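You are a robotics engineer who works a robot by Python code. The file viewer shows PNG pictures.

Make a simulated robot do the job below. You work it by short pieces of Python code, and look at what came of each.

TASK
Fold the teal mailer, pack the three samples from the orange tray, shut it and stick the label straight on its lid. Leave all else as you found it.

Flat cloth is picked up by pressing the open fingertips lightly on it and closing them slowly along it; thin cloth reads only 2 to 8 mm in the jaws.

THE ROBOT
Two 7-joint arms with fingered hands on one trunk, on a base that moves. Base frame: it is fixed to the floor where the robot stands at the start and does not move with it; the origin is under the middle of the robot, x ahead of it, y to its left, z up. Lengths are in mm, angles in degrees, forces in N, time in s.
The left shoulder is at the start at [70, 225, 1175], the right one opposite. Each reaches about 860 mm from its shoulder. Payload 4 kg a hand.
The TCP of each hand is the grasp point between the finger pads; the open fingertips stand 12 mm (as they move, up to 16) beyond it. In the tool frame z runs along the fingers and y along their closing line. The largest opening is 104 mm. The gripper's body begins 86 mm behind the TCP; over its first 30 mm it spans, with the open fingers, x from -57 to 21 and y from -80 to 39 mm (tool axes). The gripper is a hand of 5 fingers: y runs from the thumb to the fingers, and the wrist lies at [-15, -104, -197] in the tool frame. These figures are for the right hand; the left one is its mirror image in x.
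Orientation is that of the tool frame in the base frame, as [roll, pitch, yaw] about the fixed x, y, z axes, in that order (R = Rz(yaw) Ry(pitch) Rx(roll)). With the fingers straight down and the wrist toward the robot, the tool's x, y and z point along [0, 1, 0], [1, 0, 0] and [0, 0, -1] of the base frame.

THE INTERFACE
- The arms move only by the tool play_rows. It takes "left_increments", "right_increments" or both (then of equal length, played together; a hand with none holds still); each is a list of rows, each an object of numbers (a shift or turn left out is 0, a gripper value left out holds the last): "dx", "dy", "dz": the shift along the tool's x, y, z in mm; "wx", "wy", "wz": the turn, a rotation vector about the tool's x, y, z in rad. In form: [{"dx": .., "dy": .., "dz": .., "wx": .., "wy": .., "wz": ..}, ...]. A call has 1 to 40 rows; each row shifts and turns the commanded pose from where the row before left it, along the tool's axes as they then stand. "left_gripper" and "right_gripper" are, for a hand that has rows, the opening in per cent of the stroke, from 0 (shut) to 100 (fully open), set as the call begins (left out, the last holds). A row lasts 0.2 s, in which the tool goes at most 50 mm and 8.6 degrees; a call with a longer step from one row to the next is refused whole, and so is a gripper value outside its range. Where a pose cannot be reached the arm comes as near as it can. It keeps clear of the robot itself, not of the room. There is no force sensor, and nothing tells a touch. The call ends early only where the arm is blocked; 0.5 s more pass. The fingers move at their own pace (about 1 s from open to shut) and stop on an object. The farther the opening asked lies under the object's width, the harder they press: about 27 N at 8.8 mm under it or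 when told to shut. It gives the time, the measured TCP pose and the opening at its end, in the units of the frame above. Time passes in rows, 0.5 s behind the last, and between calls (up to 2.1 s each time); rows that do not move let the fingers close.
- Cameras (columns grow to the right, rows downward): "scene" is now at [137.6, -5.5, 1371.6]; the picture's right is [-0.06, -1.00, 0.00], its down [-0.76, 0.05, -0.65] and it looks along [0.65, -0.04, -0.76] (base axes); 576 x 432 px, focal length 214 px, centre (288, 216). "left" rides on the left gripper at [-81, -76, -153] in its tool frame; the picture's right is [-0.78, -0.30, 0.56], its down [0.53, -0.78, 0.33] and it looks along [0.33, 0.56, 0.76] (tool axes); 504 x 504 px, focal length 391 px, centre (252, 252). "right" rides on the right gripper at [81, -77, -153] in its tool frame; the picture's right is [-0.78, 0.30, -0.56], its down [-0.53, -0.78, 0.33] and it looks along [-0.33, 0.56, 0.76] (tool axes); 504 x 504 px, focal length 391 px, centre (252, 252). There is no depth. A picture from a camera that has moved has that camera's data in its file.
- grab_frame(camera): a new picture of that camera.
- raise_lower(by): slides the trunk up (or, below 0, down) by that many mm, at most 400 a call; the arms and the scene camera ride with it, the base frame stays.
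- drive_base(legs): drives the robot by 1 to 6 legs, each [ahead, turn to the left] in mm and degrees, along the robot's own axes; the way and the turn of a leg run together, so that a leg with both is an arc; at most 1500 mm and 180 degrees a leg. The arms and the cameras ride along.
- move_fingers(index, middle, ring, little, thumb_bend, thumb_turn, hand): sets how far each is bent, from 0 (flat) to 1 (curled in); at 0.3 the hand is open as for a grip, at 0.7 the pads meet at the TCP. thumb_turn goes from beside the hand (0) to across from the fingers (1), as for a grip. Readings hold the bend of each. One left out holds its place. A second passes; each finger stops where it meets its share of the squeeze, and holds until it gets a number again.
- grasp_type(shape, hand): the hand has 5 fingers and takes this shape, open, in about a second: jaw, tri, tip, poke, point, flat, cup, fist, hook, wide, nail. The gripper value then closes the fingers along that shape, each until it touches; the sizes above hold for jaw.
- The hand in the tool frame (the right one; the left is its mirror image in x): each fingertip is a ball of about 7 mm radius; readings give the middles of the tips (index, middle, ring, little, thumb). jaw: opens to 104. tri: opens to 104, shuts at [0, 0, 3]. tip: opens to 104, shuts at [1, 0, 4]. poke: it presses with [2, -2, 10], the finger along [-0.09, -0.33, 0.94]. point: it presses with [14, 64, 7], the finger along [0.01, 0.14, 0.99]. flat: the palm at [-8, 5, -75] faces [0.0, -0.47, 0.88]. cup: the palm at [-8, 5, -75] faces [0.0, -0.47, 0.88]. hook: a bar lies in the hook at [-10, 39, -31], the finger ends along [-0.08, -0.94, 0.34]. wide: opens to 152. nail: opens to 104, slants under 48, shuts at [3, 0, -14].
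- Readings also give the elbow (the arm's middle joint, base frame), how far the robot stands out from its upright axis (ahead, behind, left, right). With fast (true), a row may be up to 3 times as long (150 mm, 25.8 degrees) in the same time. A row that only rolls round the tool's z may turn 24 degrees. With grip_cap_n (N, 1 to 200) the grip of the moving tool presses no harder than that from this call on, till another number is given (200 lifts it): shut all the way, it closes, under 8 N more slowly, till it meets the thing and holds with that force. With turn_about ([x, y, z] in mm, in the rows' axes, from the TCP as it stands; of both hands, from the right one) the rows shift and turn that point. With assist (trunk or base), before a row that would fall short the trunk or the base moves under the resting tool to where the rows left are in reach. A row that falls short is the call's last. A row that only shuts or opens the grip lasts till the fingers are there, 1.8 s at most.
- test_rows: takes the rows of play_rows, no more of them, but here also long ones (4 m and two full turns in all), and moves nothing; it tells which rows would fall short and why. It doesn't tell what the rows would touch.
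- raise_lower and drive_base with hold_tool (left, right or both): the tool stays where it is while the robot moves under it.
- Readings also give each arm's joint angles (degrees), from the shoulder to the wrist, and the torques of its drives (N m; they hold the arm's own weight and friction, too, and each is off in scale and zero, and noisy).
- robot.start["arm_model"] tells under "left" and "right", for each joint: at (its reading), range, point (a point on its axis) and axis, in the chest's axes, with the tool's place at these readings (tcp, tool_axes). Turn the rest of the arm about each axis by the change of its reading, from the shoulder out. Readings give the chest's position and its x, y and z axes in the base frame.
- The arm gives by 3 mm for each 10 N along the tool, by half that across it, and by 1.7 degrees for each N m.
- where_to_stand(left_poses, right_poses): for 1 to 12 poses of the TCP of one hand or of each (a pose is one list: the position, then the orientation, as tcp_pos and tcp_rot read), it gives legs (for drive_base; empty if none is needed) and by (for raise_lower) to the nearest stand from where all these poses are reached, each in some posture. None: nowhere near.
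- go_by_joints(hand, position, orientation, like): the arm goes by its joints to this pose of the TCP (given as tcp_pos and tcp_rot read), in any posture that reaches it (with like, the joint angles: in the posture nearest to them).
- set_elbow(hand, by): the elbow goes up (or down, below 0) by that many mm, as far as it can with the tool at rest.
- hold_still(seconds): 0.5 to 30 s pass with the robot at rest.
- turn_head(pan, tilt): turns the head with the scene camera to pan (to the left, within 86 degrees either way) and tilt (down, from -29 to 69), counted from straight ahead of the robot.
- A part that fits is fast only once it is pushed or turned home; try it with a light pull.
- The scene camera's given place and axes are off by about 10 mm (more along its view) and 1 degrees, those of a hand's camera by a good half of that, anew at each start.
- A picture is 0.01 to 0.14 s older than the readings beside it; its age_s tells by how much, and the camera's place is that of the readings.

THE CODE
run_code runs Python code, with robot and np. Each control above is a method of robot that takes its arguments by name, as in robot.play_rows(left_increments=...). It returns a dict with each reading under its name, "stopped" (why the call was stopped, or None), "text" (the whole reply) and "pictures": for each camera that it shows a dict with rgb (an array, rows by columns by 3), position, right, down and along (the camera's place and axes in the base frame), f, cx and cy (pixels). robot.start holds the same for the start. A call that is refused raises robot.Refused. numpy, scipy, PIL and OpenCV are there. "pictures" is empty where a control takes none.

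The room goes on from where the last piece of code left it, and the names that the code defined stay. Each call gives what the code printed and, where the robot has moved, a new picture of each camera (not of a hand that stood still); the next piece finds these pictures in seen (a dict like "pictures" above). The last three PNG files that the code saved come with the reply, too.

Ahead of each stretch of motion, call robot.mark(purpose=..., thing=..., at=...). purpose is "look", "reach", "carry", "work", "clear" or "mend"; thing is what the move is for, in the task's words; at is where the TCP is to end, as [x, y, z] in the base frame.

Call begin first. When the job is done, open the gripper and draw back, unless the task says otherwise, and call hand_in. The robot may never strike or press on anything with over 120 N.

Request:
begin()

```text
The code runs in /workdir/runs/start0.
time_s: 0.0
left_tcp_pos: [502.2, 160.1, 940.0]
left_tcp_rot: [-180.0, -0.1, 90.0]
left_opening: 103.5
left_shape: jaw
left_bend: [0.3, 0.3, 0.3, 0.3, 0.3, 0.97]
left_fingertips: [[-6.0, 58.4, 2.4], [11.0, 59.0, 3.9], [28.1, 60.3, 0.3], [43.5, 56.9, -19.5], [0.5, -59.8, 2.1]]
left_joint angles: [26.5, 8.6, -15.4, 124.6, 5.8, -112.0, 18.9]
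left_joint torques: [13.51, 0.48, 1.29, 2.5, -0.23, 0.63, -0.02]
left_elbow: [231.4, 267.0, 892.8]
right_tcp_pos: [433.4, -266.5, 894.8]
right_tcp_rot: [-180.0, 0.0, 90.1]
right_opening: 103.7
right_shape: jaw
right_bend: [0.3, 0.3, 0.3, 0.3, 0.3, 0.97]
right_fingertips: [[5.3, 58.2, 3.3], [-11.1, 58.8, 4.5], [-28.1, 59.3, 0.3], [-42.9, 56.8, -19.7], [0.1, -59.4, 2.0]]
right_joint angles: [5.4, 29.4, -0.6, 136.0, 24.7, -99.6, 21.4]
right_joint torques: [8.26, 3.67, 3.18, 3.52, -0.19, 0.76, 0.0]
right_elbow: [118.8, -390.0, 889.9]
trunk travel left (down, up): [-670.0, 270.0]
robot x, y, heading: [3.9, -4.2, 0.3]
stands out: [578.0, 270.0, 330.0, 459.0]
chest position: [-0.1, 0.5, 1176.2]
chest axes: [[1.0, 0.0, -0.0001], [0.0, 1.0, 0.0001], [0.0001, -0.0001, 1.0]]
head pan, tilt: [-3.6, 49.2]
at 0 s; pictures: scene, right, left
```

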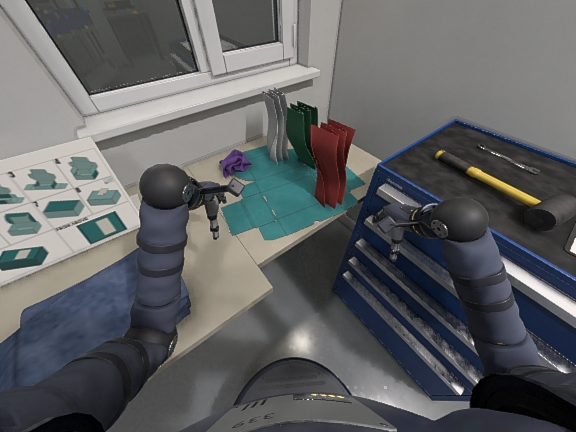

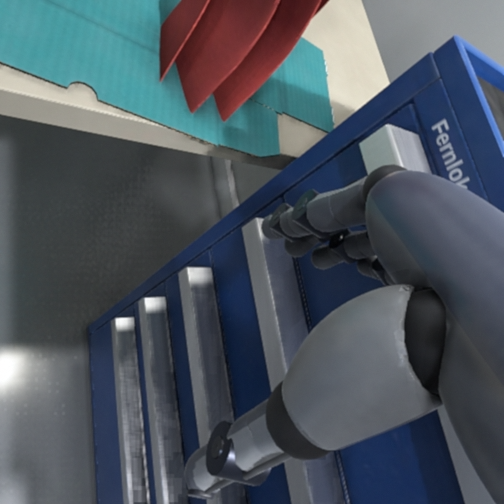

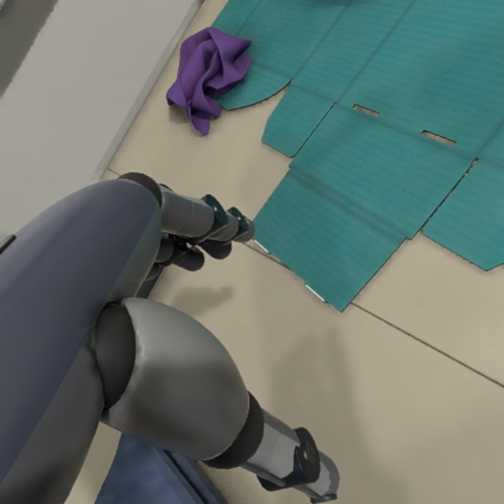

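```python
from PIL import Image
import json
print(robot.start.keys())
print(robot.start['text'])
print(json.dumps(robot.start['arm_model'], default=str))
def save(p, name, s=2, crop=None):
    im=Image.fromarray(np.asarray(p['rgb']).astype(np.uint8))
    if crop: im=im.crop(crop)
    im=im.resize((int(im.width*s),int(im.height*s)),Image.LANCZOS)
    im.save(name)
P0=robot.start['pictures']
for k,v in P0.items():
    print(k,{a:b for a,b in v.items() if a!='rgb'})
save(P0['scene'],'s0.png',2.5)
save(P0['scene'],'s1.png',6,(0,130,160,300))
save(P0['scene'],'s2.png',6,(200,70,400,280))
```

```text
dict_keys(['stopped', 'text', 'time_s', 'left_tcp_pos', 'left_tcp_rot', 'left_opening', 'left_shape', 'left_bend', 'left_fingertips', 'left_joint angles', 'left_joint torques', 'left_elbow', 'right_tcp_pos', 'right_tcp_rot', 'right_opening', 'right_shape', 'right_bend', 'right_fingertips', 'right_joint angles', 'right_joint torques', 'right_elbow', 'trunk travel left (down, up)', 'robot x, y, heading', 'stands out', 'chest position', 'chest axes', 'head pan, tilt', 'pictures', 'arm_model'])
time_s: 0.0
left_tcp_pos: [502.2, 160.1, 940.0]
left_tcp_rot: [-180.0, -0.1, 90.0]
left_opening: 103.5
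left_shape: jaw
left_bend: [0.3, 0.3, 0.3, 0.3, 0.3, 0.97]
left_fingertips: [[-6.0, 58.4, 2.4], [11.0, 59.0, 3.9], [28.1, 60.3, 0.3], [43.5, 56.9, -19.5], [0.5, -59.8, 2.1]]
left_joint angles: [26.5, 8.6, -15.4, 124.6, 5.8, -112.0, 18.9]
left_joint torques: [13.51, 0.48, 1.29, 2.5, -0.23, 0.63, -0.02]
left_elbow: [231.4, 267.0, 892.8]
right_tcp_pos: [433.4, -266.5, 894.8]
right_tcp_rot: [-180.0, 0.0, 90.1]
right_opening: 103.7
right_shape: jaw
right_bend: [0.3, 0.3, 0.3, 0.3, 0.3, 0.97]
right_fingertips: [[5.3, 58.2, 3.3], [-11.1, 58.8, 4.5], [-28.1, 59.3, 0.3], [-42.9, 56.8, -19.7], [0.1, -59.4, 2.0]]
right_joint angles: [5.4, 29.4, -0.6, 136.0, 24.7, -99.6, 21.4]
right_joint torques: [8.26, 3.67, 3.18, 3.52, -0.19, 0.76, 0.0]
right_elbow: [118.8, -390.0, 889.9]
trunk travel left (down, up): [-670.0, 270.0]
robot x, y, heading: [3.9, -4.2, 0.3]
stands out: [578.0, 270.0, 330.0, 459.0]
chest position: [-0.1, 0.5, 1176.2]
chest axes: [[1.0, 0.0, -0.0001], [0.0, 1.0, 0.0001], [0.0001, -0.0001, 1.0]]
head pan, tilt: [-3.6, 49.2]
{"left": {"at": [26.46, 8.59, -15.37, 124.56, 5.76, -111.97, 18.91], "range": [[-66.0, 170.0], [-23.0, 147.0], [-147.0, 147.0], [2.0, 144.0], [-164.0, 164.0], [-115.0, 115.0], [-172.0, 172.0]], "point": [[69.8, 155.1, 0.1], [69.8, 225.1, 0.1], [113.5, 239.8, -87.6], [232.9, 269.1, -284.2], [297.3, 238.8, -212.2], [397.5, 175.4, -37.9], [430.6, 175.4, -81.9]], "axis": [[0.0, -1.0, 0.0001], [0.8952, 0.0, 0.4456], [-0.4406, -0.1493, 0.8852], [-0.173, -0.9534, -0.247], [-0.4755, 0.3005, -0.8268], [-0.2588, -0.9461, -0.195], [-0.6018, 0.0, 0.7986]], "slides": [false, false, false, false, false, false, false], "tcp": [502.0, 160.4, -235.2], "tool_axes": [[-0.0001, 1.0, 0.0], [1.0, 0.0001, 0.0], [0.0, 0.0, -1.0]]}, "right": {"at": [5.38, 29.37, -0.62, 135.98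, 24.69, -99.57, 21.37], "range": [[-66.0, 170.0], [-23.0, 147.0], [-147.0, 147.0], [2.0, 144.0], [-164.0, 164.0], [-115.0, 115.0], [-172.0, 172.0]], "point": [[69.8, -154.9, 0.1], [69.8, -224.9, 0.1], [77.9, -273.5, -85.8], [116.8, -386.6, -284.4], [195.1, -357.6, -227.2], [328.5, -281.9, -82.7], [361.6, -281.9, -126.6]], "axis": [[0.0, -1.0, 0.0001], [-0.9956, 0.0, -0.094], [0.0819, -0.4905, -0.8676], [-0.0353, -0.8714, 0.4893], [0.6332, 0.3593, 0.6855], [0.291, -0.9313, 0.2193], [0.6019, 0.0, -0.7985]], "slides": [false, false, false, false, false, false, false], "tcp": [433.0, -266.9, -279.9], "tool_axes": [[0.0, 1.0, 0.0], [1.0, 0.0, 0.0002], [0.0002, 0.0, -1.0]]}}
scene {'position': array([ 137.6,   -5.5, 1371.6]), 'right': array([-0.0625, -0.998 ,  0.    ]), 'down': array([-0.756 ,  0.0474, -0.6529]), 'along': array([ 0.6516, -0.0408, -0.7574]), 'f': 213.8, 'cx': 288.0, 'cy': 216.0, 'age_s': 0.015}
right {'position': array([ 357.1, -186.6, 1047.3]), 'right': array([ 0.2957, -0.7761,  0.557 ]), 'down': array([-0.778 , -0.5339, -0.3309]), 'along': array([ 0.5542, -0.3355, -0.7618]), 'f': 390.9, 'cx': 252.0, 'cy': 252.0, 'age_s': 0.031}
left {'position': array([ 425.2,   78.8, 1092.6]), 'right': array([-0.297 , -0.7757, -0.5568]), 'down': array([-0.7768,  0.5354, -0.3314]), 'along': array([ 0.5552,  0.3341, -0.7616]), 'f': 390.9, 'cx': 252.0, 'cy': 252.0, 'age_s': 0.021}
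at 0 s; pictures: s0.png, s1.png, s2.png
```

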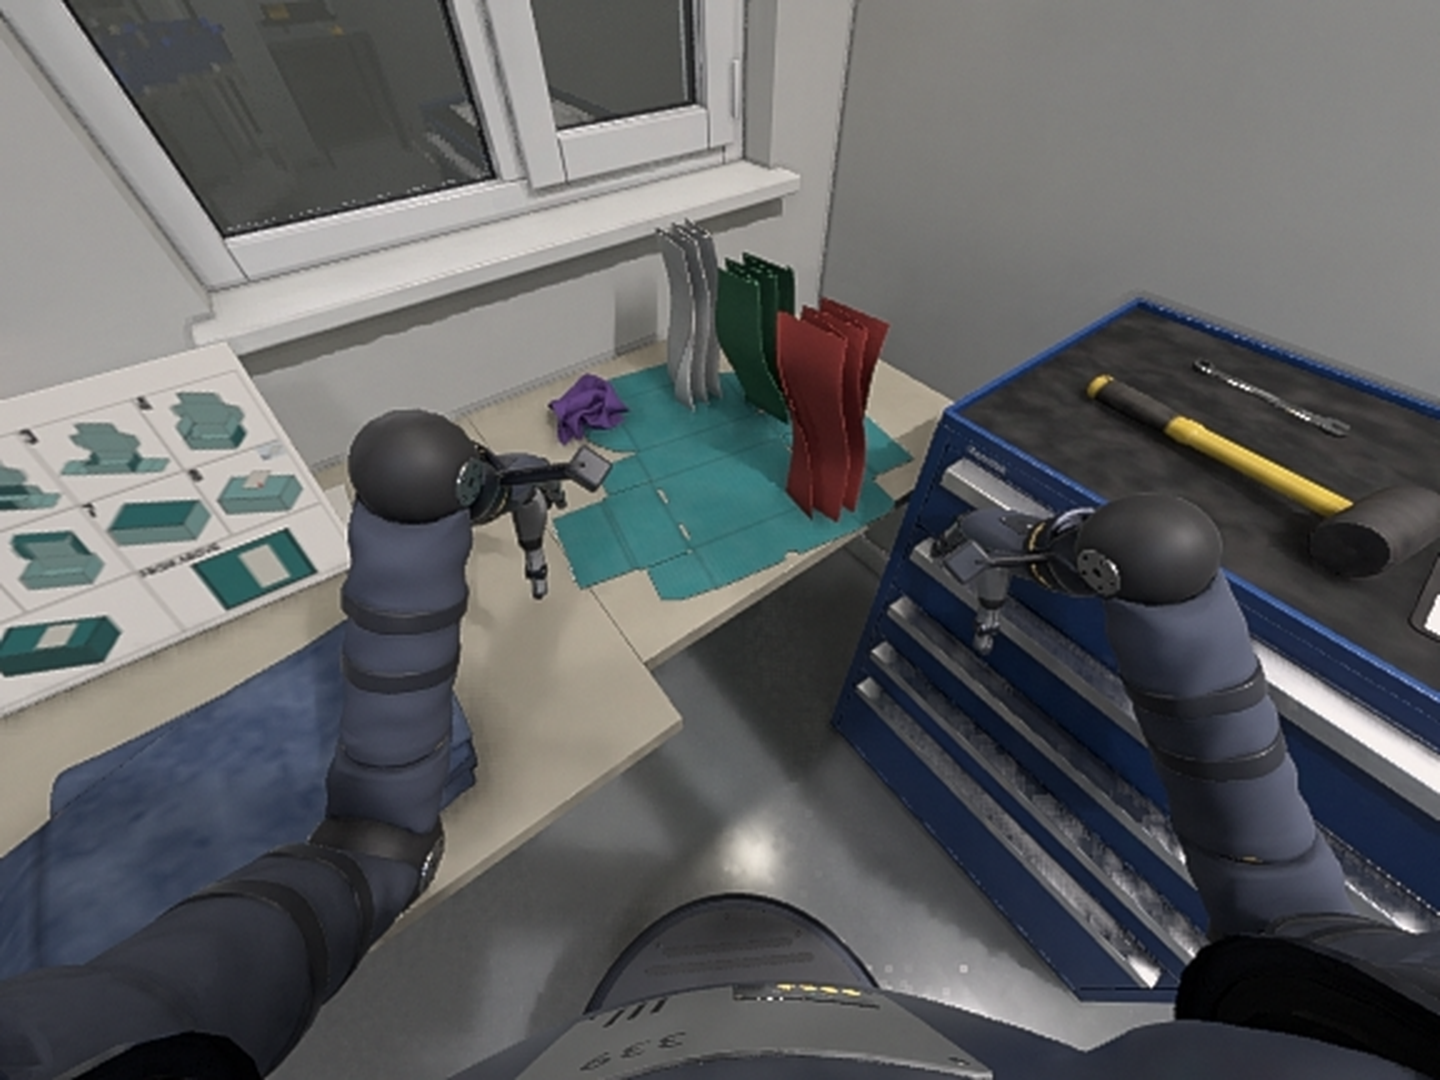

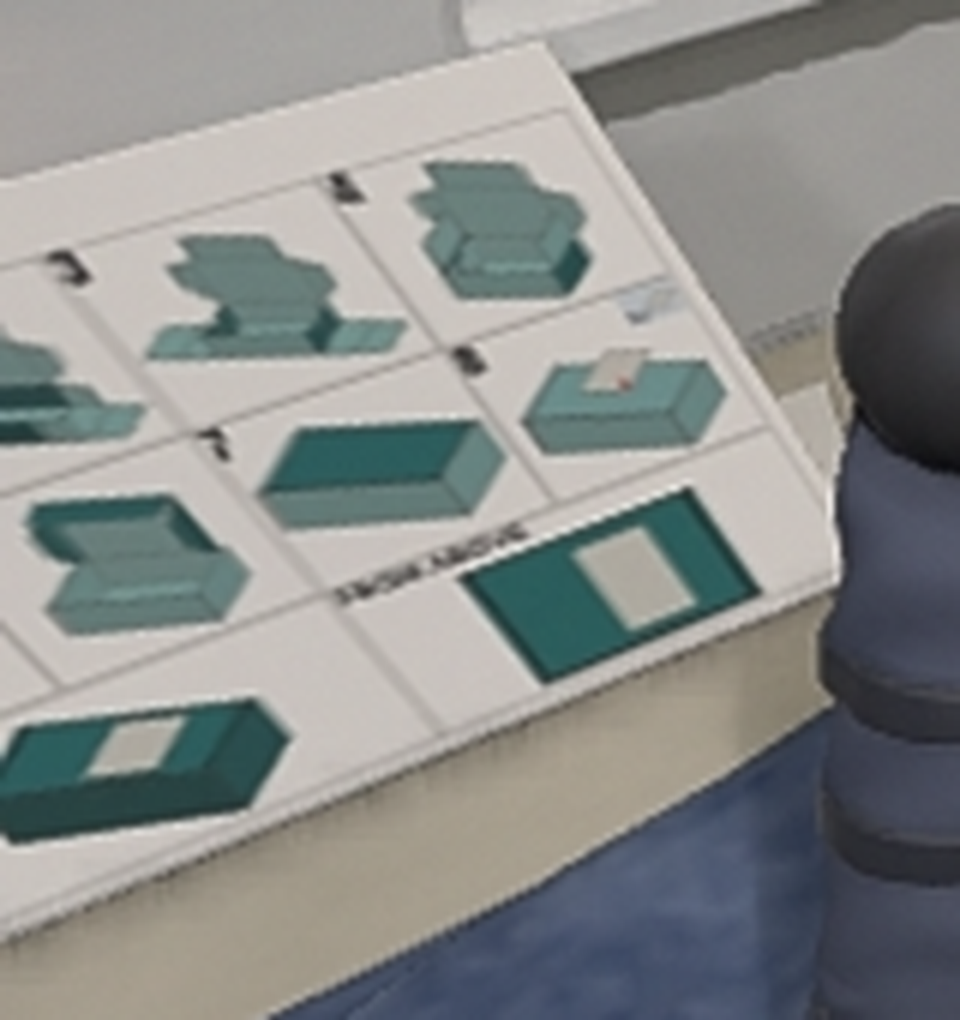

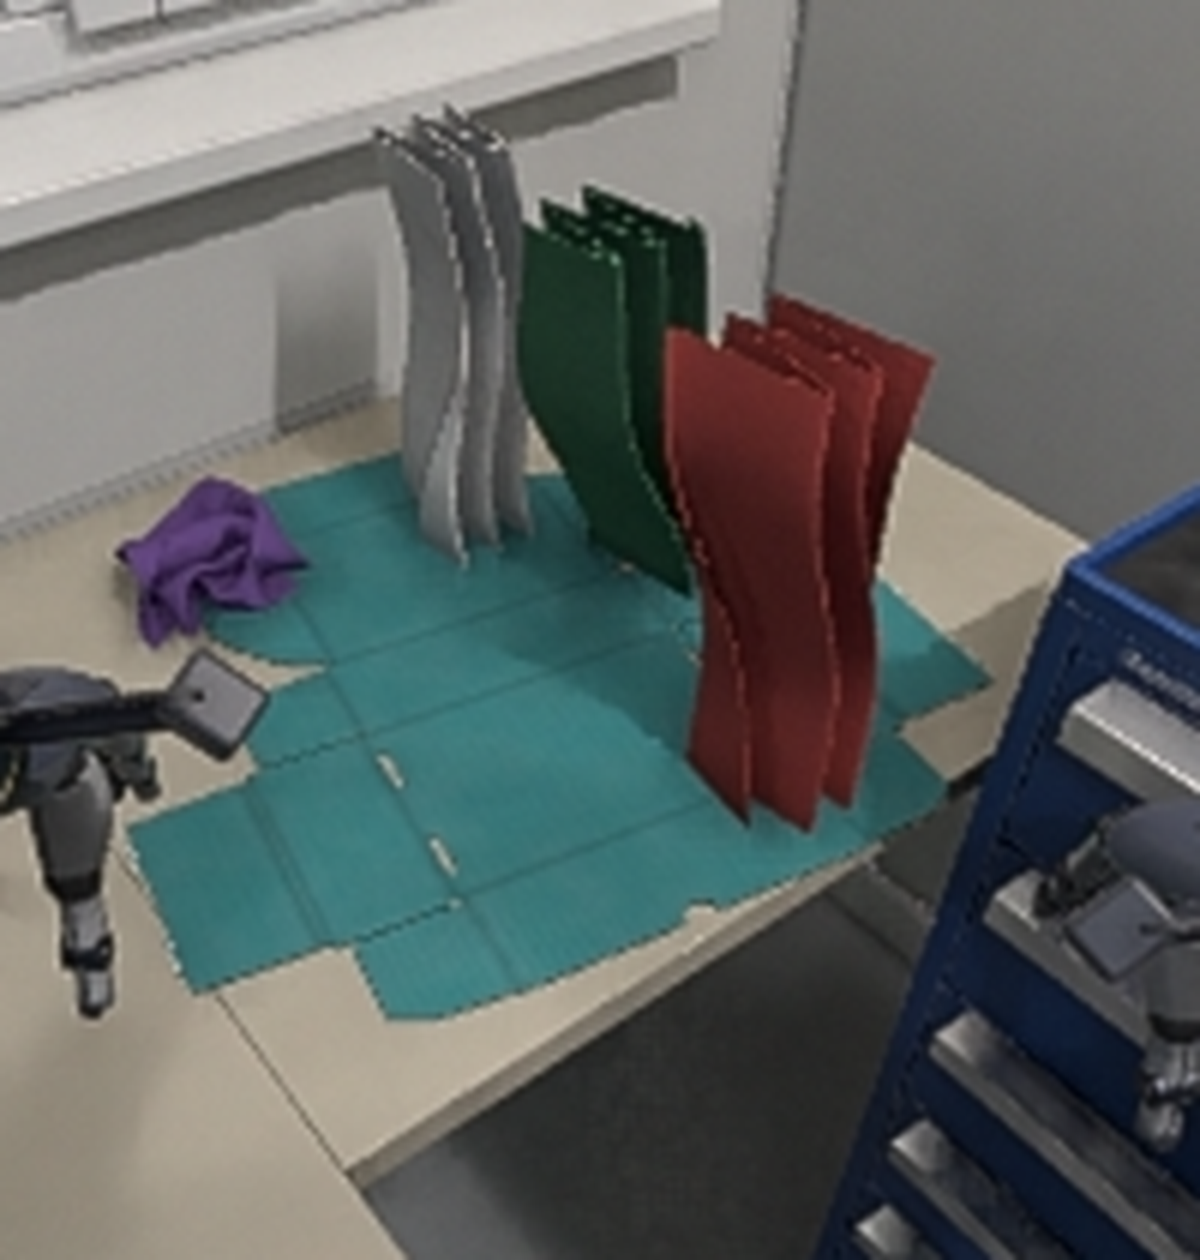

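```python
robot.mark(purpose="look", thing="orange tray, label and instruction card", at=[502,160,940])
r=robot.turn_head(pan=60, tilt=40)
print(r['text'])
PL=r['pictures'].get('scene') or robot.grab_frame(camera='scene')['pictures']['scene']
save(PL,'s0.png',2.5)
```

```text
time_s: 1.7
left_tcp_pos: [502.2, 160.1, 940.0]
left_tcp_rot: [-180.0, -0.1, 90.0]
left_opening: 103.5
left_shape: jaw
left_bend: [0.3, 0.3, 0.3, 0.3, 0.3, 0.97]
left_fingertips: [[-6.0, 58.4, 2.4], [11.0, 59.0, 3.9], [28.1, 60.3, 0.3], [43.5, 56.9, -19.5], [0.5, -59.8, 2.1]]
left_joint angles: [26.5, 8.6, -15.4, 124.6, 5.8, -112.0, 18.9]
left_joint torques: [13.68, 0.54, 1.05, 2.34, -0.21, 0.64, -0.02]
left_elbow: [231.4, 267.0, 892.8]
right_tcp_pos: [433.3, -266.5, 894.8]
right_tcp_rot: [-180.0, 0.0, 90.1]
right_opening: 103.7
right_shape: jaw
right_bend: [0.3, 0.3, 0.3, 0.3, 0.3, 0.97]
right_fingertips: [[5.3, 58.2, 3.3], [-11.1, 58.8, 4.5], [-28.1, 59.3, 0.3], [-42.9, 56.8, -19.7], [0.1, -59.4, 2.0]]
right_joint angles: [5.4, 29.4, -0.6, 136.0, 24.7, -99.6, 21.4]
right_joint torques: [8.25, 3.71, 3.27, 3.33, -0.18, 0.74, 0.02]
right_elbow: [118.8, -390.0, 889.9]
trunk travel left (down, up): [-670.0, 270.0]
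robot x, y, heading: [3.9, -4.2, 0.3]
stands out: [578.0, 270.0, 330.0, 459.0]
chest position: [-0.2, 0.5, 1176.2]
chest axes: [[1.0, 0.0, -0.0001], [0.0, 1.0, 0.0001], [0.0001, -0.0001, 1.0]]
head pan, tilt: [59.9, 40.0]
at 2 s; pictures: scene, s0.png
```

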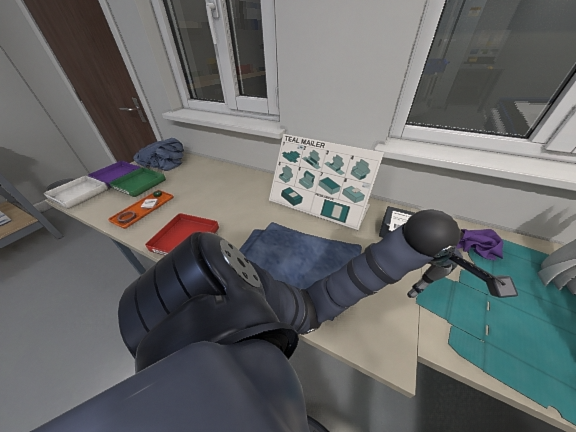

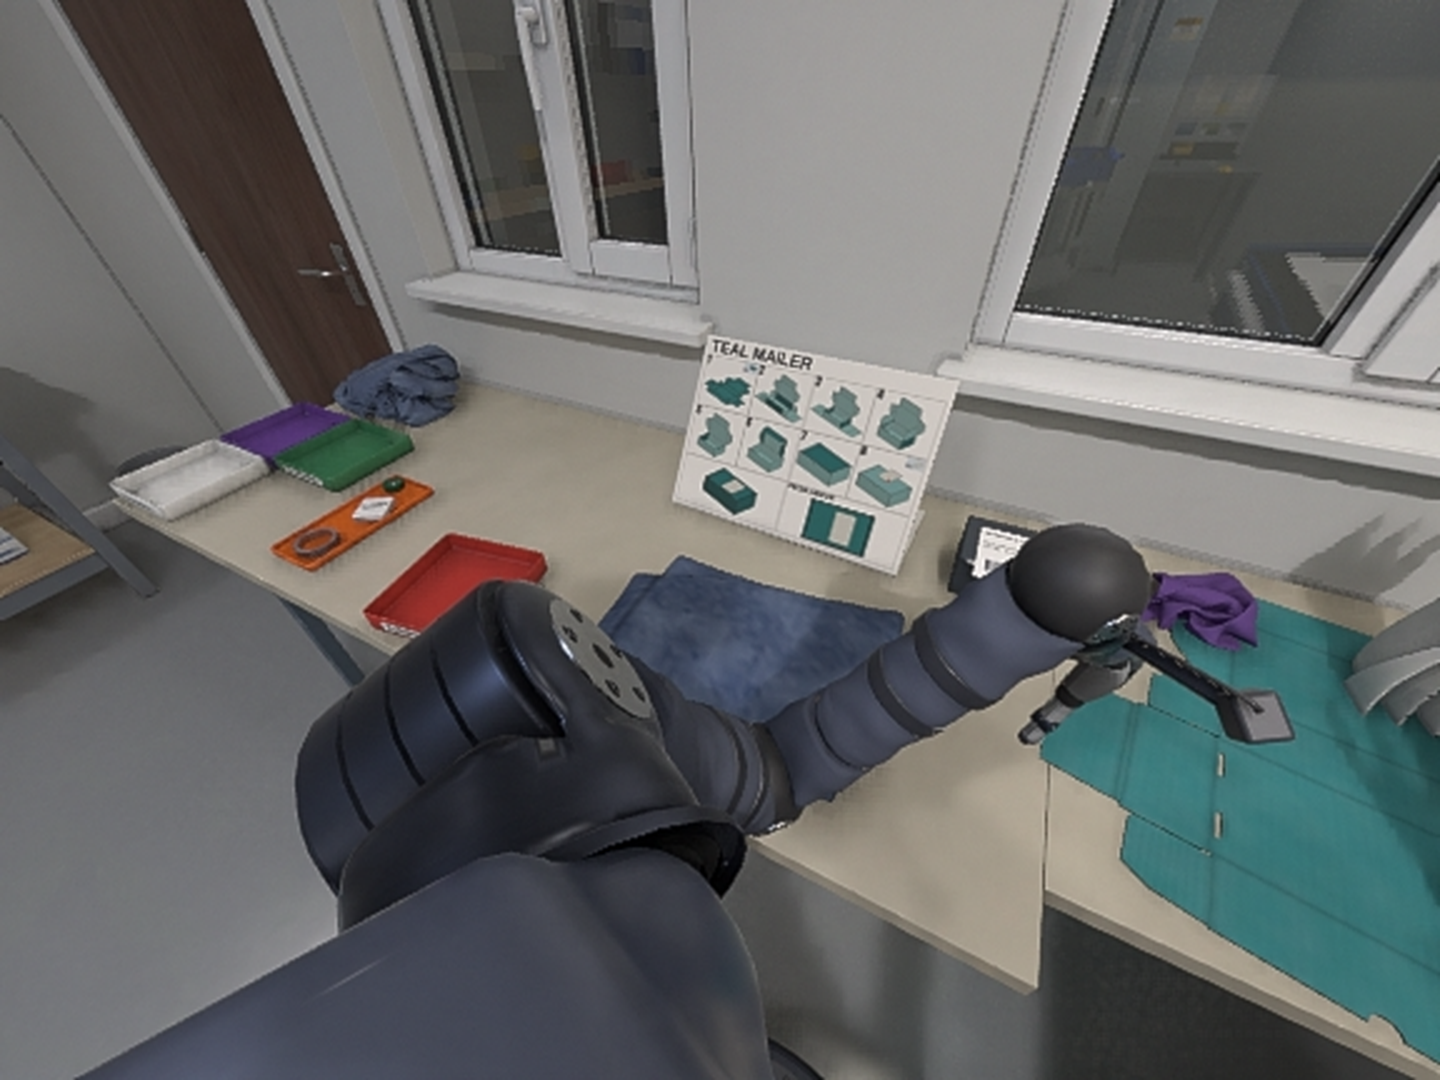

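```python
import cv2
from scipy.spatial.transform import Rotation as Rot
def ray(p,u,v):
    d=np.array(p['along'])+np.array(p['right'])*(u-p['cx'])/p['f']+np.array(p['down'])*(v-p['cy'])/p['f']
    return np.array(p['position'],float), d/np.linalg.norm(d)
def onz(p,u,v,z):
    o,d=ray(p,u,v); return o+d*(z-o[2])/d[2]
def proj(p,X):
    X=np.asarray(X,float)-p['position']
    z=X@p['along']; return np.stack([p['cx']+p['f']*(X@p['right'])/z, p['cy']+p['f']*(X@p['down'])/z],-1)
def tri(*obs):
    A=np.zeros((3,3));b=np.zeros(3)
    for p,u,v in obs:
        o,d=ray(p,u,v);M=np.eye(3)-np.outer(d,d);A+=M;b+=M@o
    X=np.linalg.solve(A,b)
    return X.round(1),[ (proj(p,X)-[u,v]).round(1) for p,u,v in obs]
def zoom(p,name,box,s=4,grid=20):
    from PIL import ImageDraw
    im=Image.fromarray(np.asarray(p['rgb']).astype(np.uint8)).crop(box)
    im=im.resize((int(im.width*s),int(im.height*s)),Image.BICUBIC)
    if grid:
        d=ImageDraw.Draw(im)
        for u in range((box[0]//grid+1)*grid,box[2],grid):
            x=(u-box[0])*s; d.line([(x,0),(x,8)],fill=(255,255,0)); d.text((x+2,8),str(u),fill=(255,255,0))
        for v in range((box[1]//grid+1)*grid,box[3],grid):
            y=(v-box[1])*s; d.line([(0,y),(8,y)],fill=(255,255,0)); d.text((10,y-5),str(v),fill=(255,255,0))
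        for u in range((box[0]//grid+1)*grid,box[2],grid):
            for v in range((box[1]//grid+1)*grid,box[3],grid):
                x=(u-box[0])*s;y=(v-box[1])*s; d.point([(x,y),(x+1,y),(x,y+1),(x-1,y),(x,y-1)],fill=(255,255,0))
    im.save(name)
zoom(PL,'a.png',(260,125,400,240),9,0)
zoom(P0['left'],'b.png',(150,0,504,330),3.5)
zoom(P0['right'],'c.png',(0,0,400,200),3.5)
```

```text
at 2 s; pictures: a.png, b.png, c.png
```

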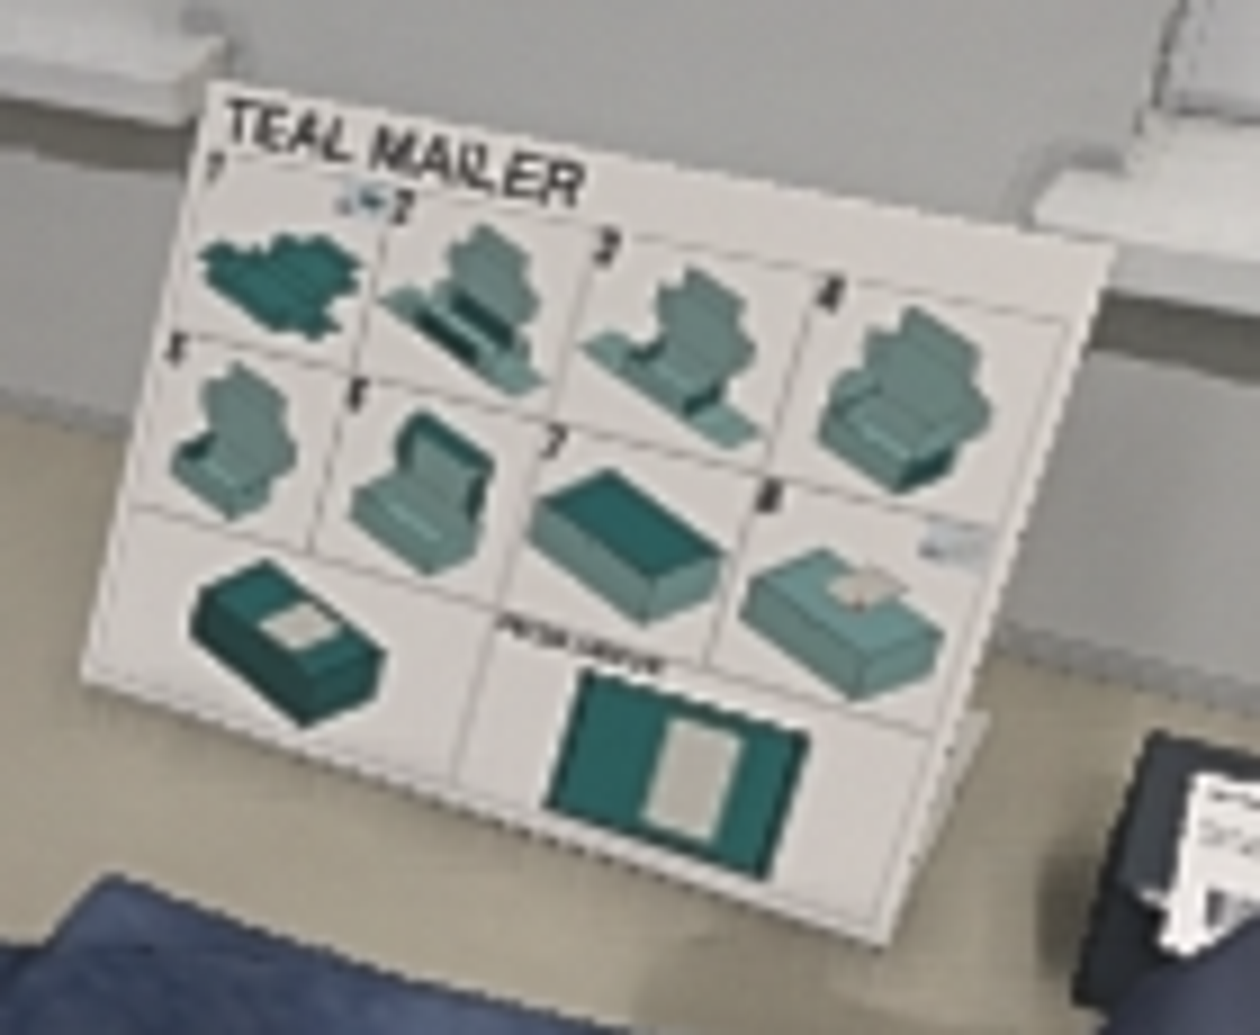

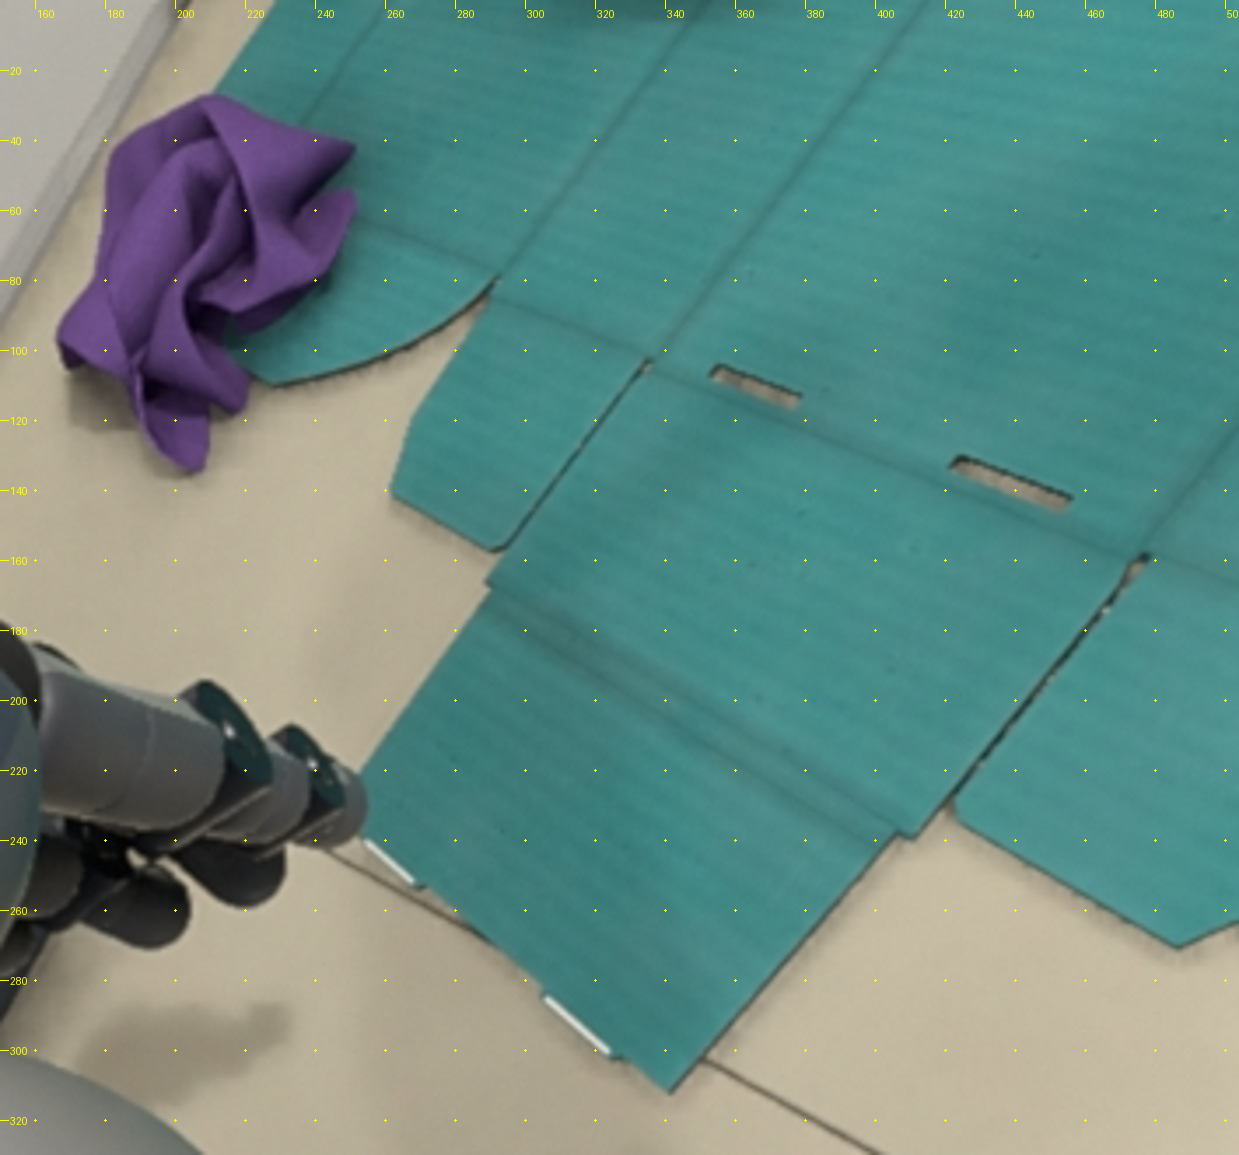

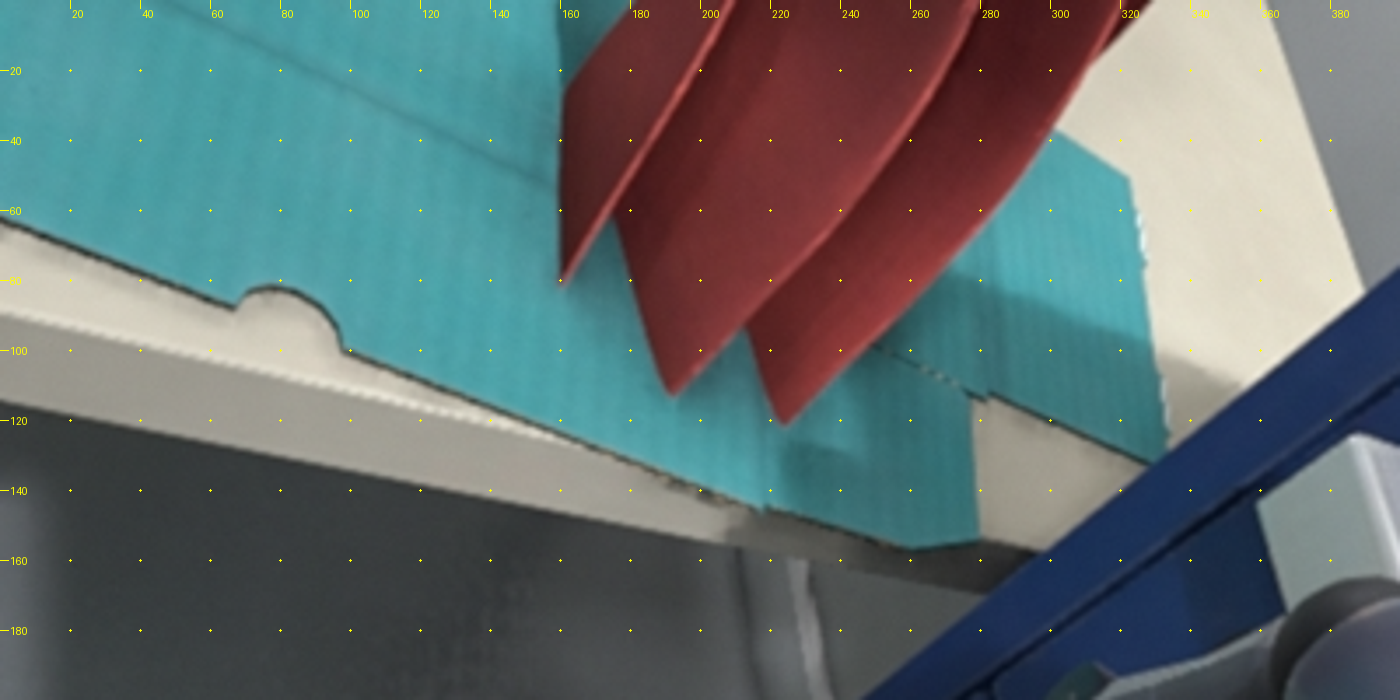

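```python
S=P0['scene'];L=P0['left'];R=P0['right']
print('slot far',tri((S,265,198.3),(L,366,111),(PL,488,305.6)))
print('slot near',tri((S,273.8,212.8),(L,439,138),(PL,487.2,330)))
print('corner',tri((S,232.5,235.8),(L,341,312),(PL,417.2,302.8)))
print('notch',tri((S,316.5,221),(R,81,82)))
print('red1',tri((S,325,207.5),(R,161,82)))
print('red2',tri((S,335,208.8),(R,192,114)))
print('red3',tri((S,341.7,204.7),(R,224,122)))
print('gray',tri((S,277.5,164.7),(PL,1345/2.5,682/2.5)))
zoom(PL,'a.png',(400,200,576,432),5)
zoom(PL,'b.png',(30,130,240,270),6)
```

```text
slot far (array([665.2,  51.6, 854.5]), [array([-3.2,  0.6]), array([ -8.6, -15.2]), array([0.9, 6.6])])
slot near (array([600.1,  24.2, 854.4]), [array([-3.9, -0. ]), array([ -2.2, -15.3]), array([0.8, 6.3])])
corner (array([524.5, 145.6, 849.7]), [array([-2.8, -1.3]), array([-8.7, -1.7]), array([1.9, 6.2])])
notch (array([ 567.3, -125.1,  825.1]), [array([-0.2,  3.1]), array([  9.7, -11.1])])
red1 (array([ 637.5, -164.8,  808.9]), [array([-1. ,  3.4]), array([11.9, -8.9])])
red2 (array([ 633.8, -200.3,  804.7]), [array([-1.1,  3.2]), array([11.3, -7.7])])
red3 (array([ 660.5, -230.4,  796.7]), [array([-1.5,  3. ]), array([11.4, -5.6])])
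gray (array([937.9,  14.1, 820.8]), [array([-5.4, -4.4]), array([ 4.1, 10.3])])
at 2 s; pictures: a.png, b.png
```

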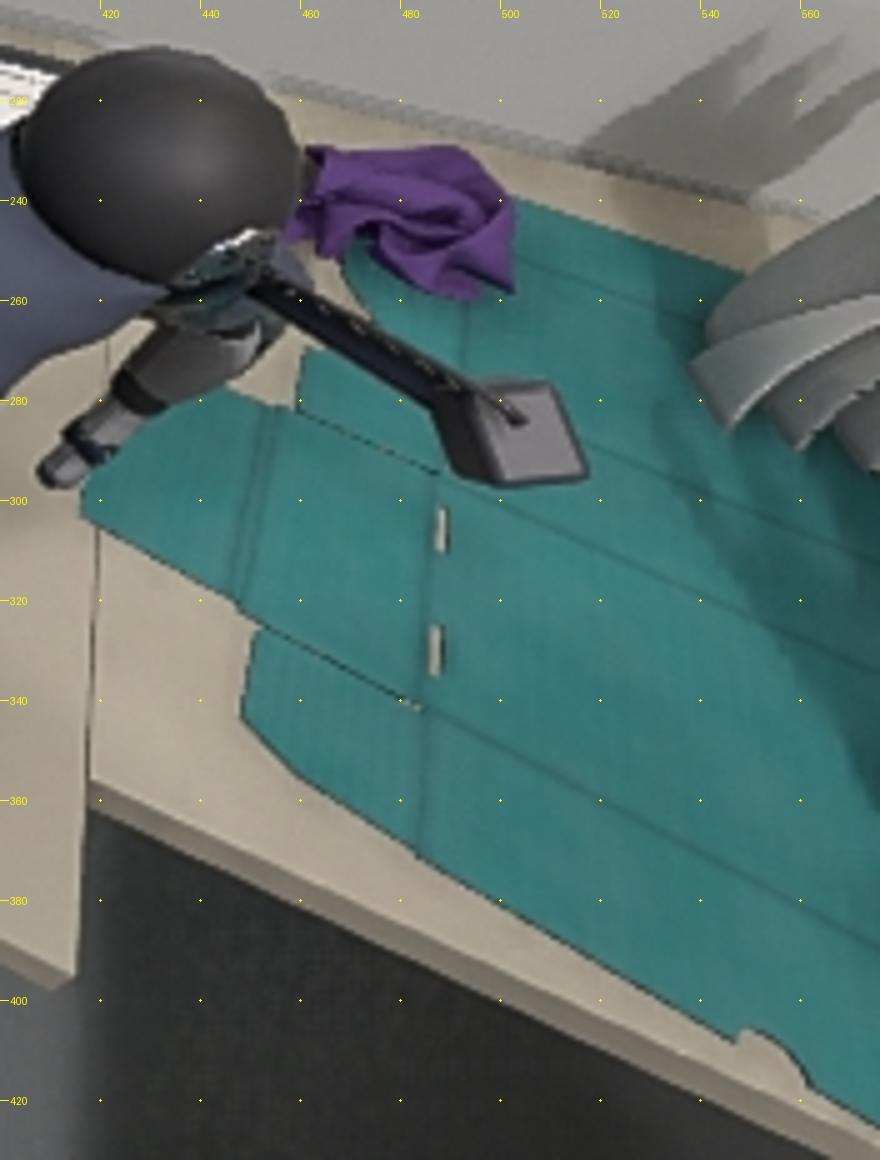

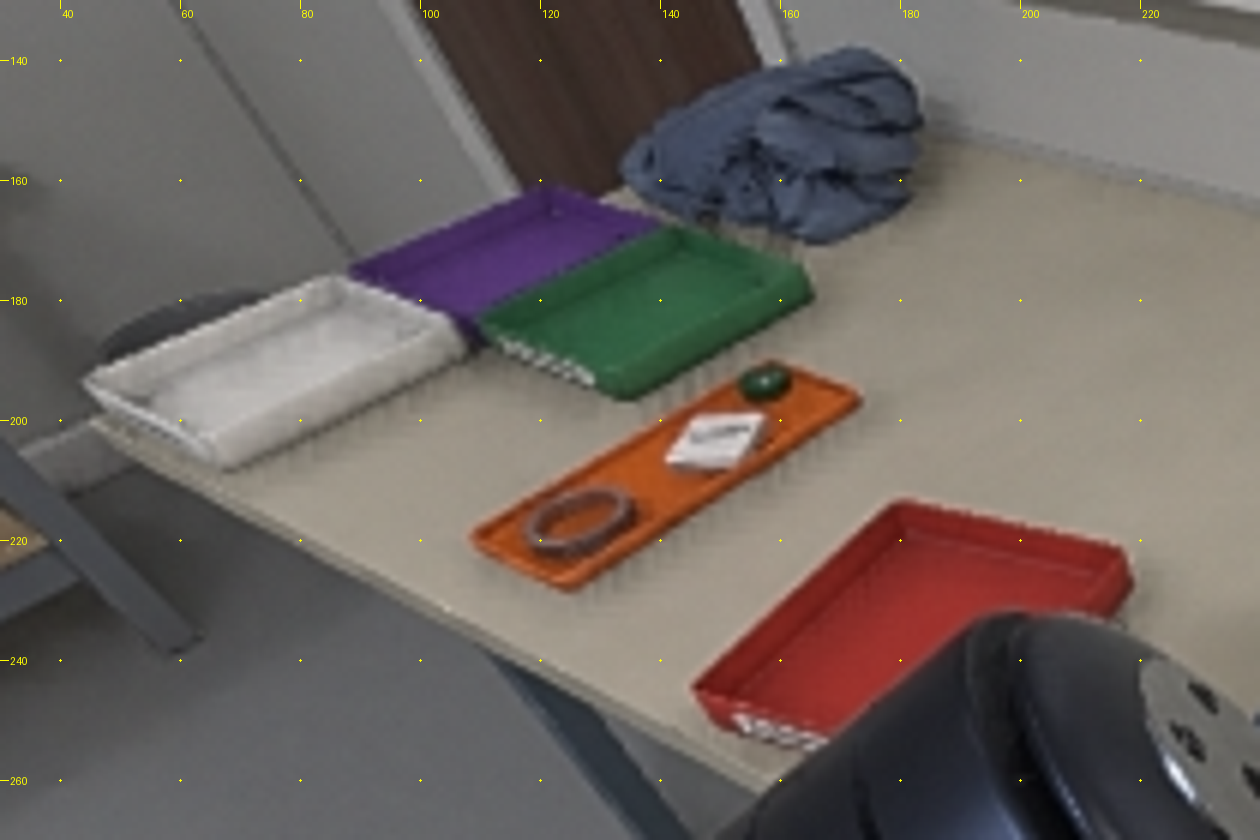

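```python
R1=robot.grab_frame(camera='right')['pictures']['right']
r=robot.grab_frame(camera='left');L1=r['pictures']['left']
print(r['time_s'])
for a,b in ((R,R1),(L,L1)):
    d=np.abs(cv2.GaussianBlur(a['rgb'].astype(np.float32),(0,0),2)-cv2.GaussianBlur(b['rgb'].astype(np.float32),(0,0),2)).max(2)
    print(d.max(),d.mean())
zoom(R1,'a.png',(0,0,504,504),2.5)
zoom(L1,'b.png',(0,0,504,504),2.5)
zoom(S,'c.png',(180,70,440,290),5)
print({a:b for a,b in PL.items() if a!='rgb'})
```

```text
Traceback (most recent call last):
  File "code5", line 4, in <module>
    print(r['time_s'])
          ~^^^^^^^^^^
KeyError: 'time_s'
at 2 s; pictures: none, as the robot has not moved
```

```python
print(r.keys(), r['text'])
for a,b in ((R,R1),(L,L1)):
    d=np.abs(cv2.GaussianBlur(a['rgb'].astype(np.float32),(0,0),2)-cv2.GaussianBlur(b['rgb'].astype(np.float32),(0,0),2)).max(2)
    print(d.max(),d.mean())
zoom(R1,'a.png',(0,0,504,504),2.5)
zoom(L1,'b.png',(0,0,504,504),2.5)
zoom(S,'c.png',(180,70,440,290),5)
print({a:b for a,b in PL.items() if a!='rgb'})
```

```text
dict_keys(['stopped', 'text', 'taken', 'pictures']) taken
25.73632 4.4408946
27.452225 13.243449
{'position': array([  98.6,   83.5, 1386.5]), 'right': array([ 8.649e-01, -5.019e-01, -1.000e-04]), 'down': array([-0.3227, -0.5559, -0.7661]), 'along': array([ 0.3844,  0.6626, -0.6427]), 'f': 213.8, 'cx': 288.0, 'cy': 216.0, 'age_s': 0.021}
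at 2 s; pictures: a.png, b.png, c.png
```

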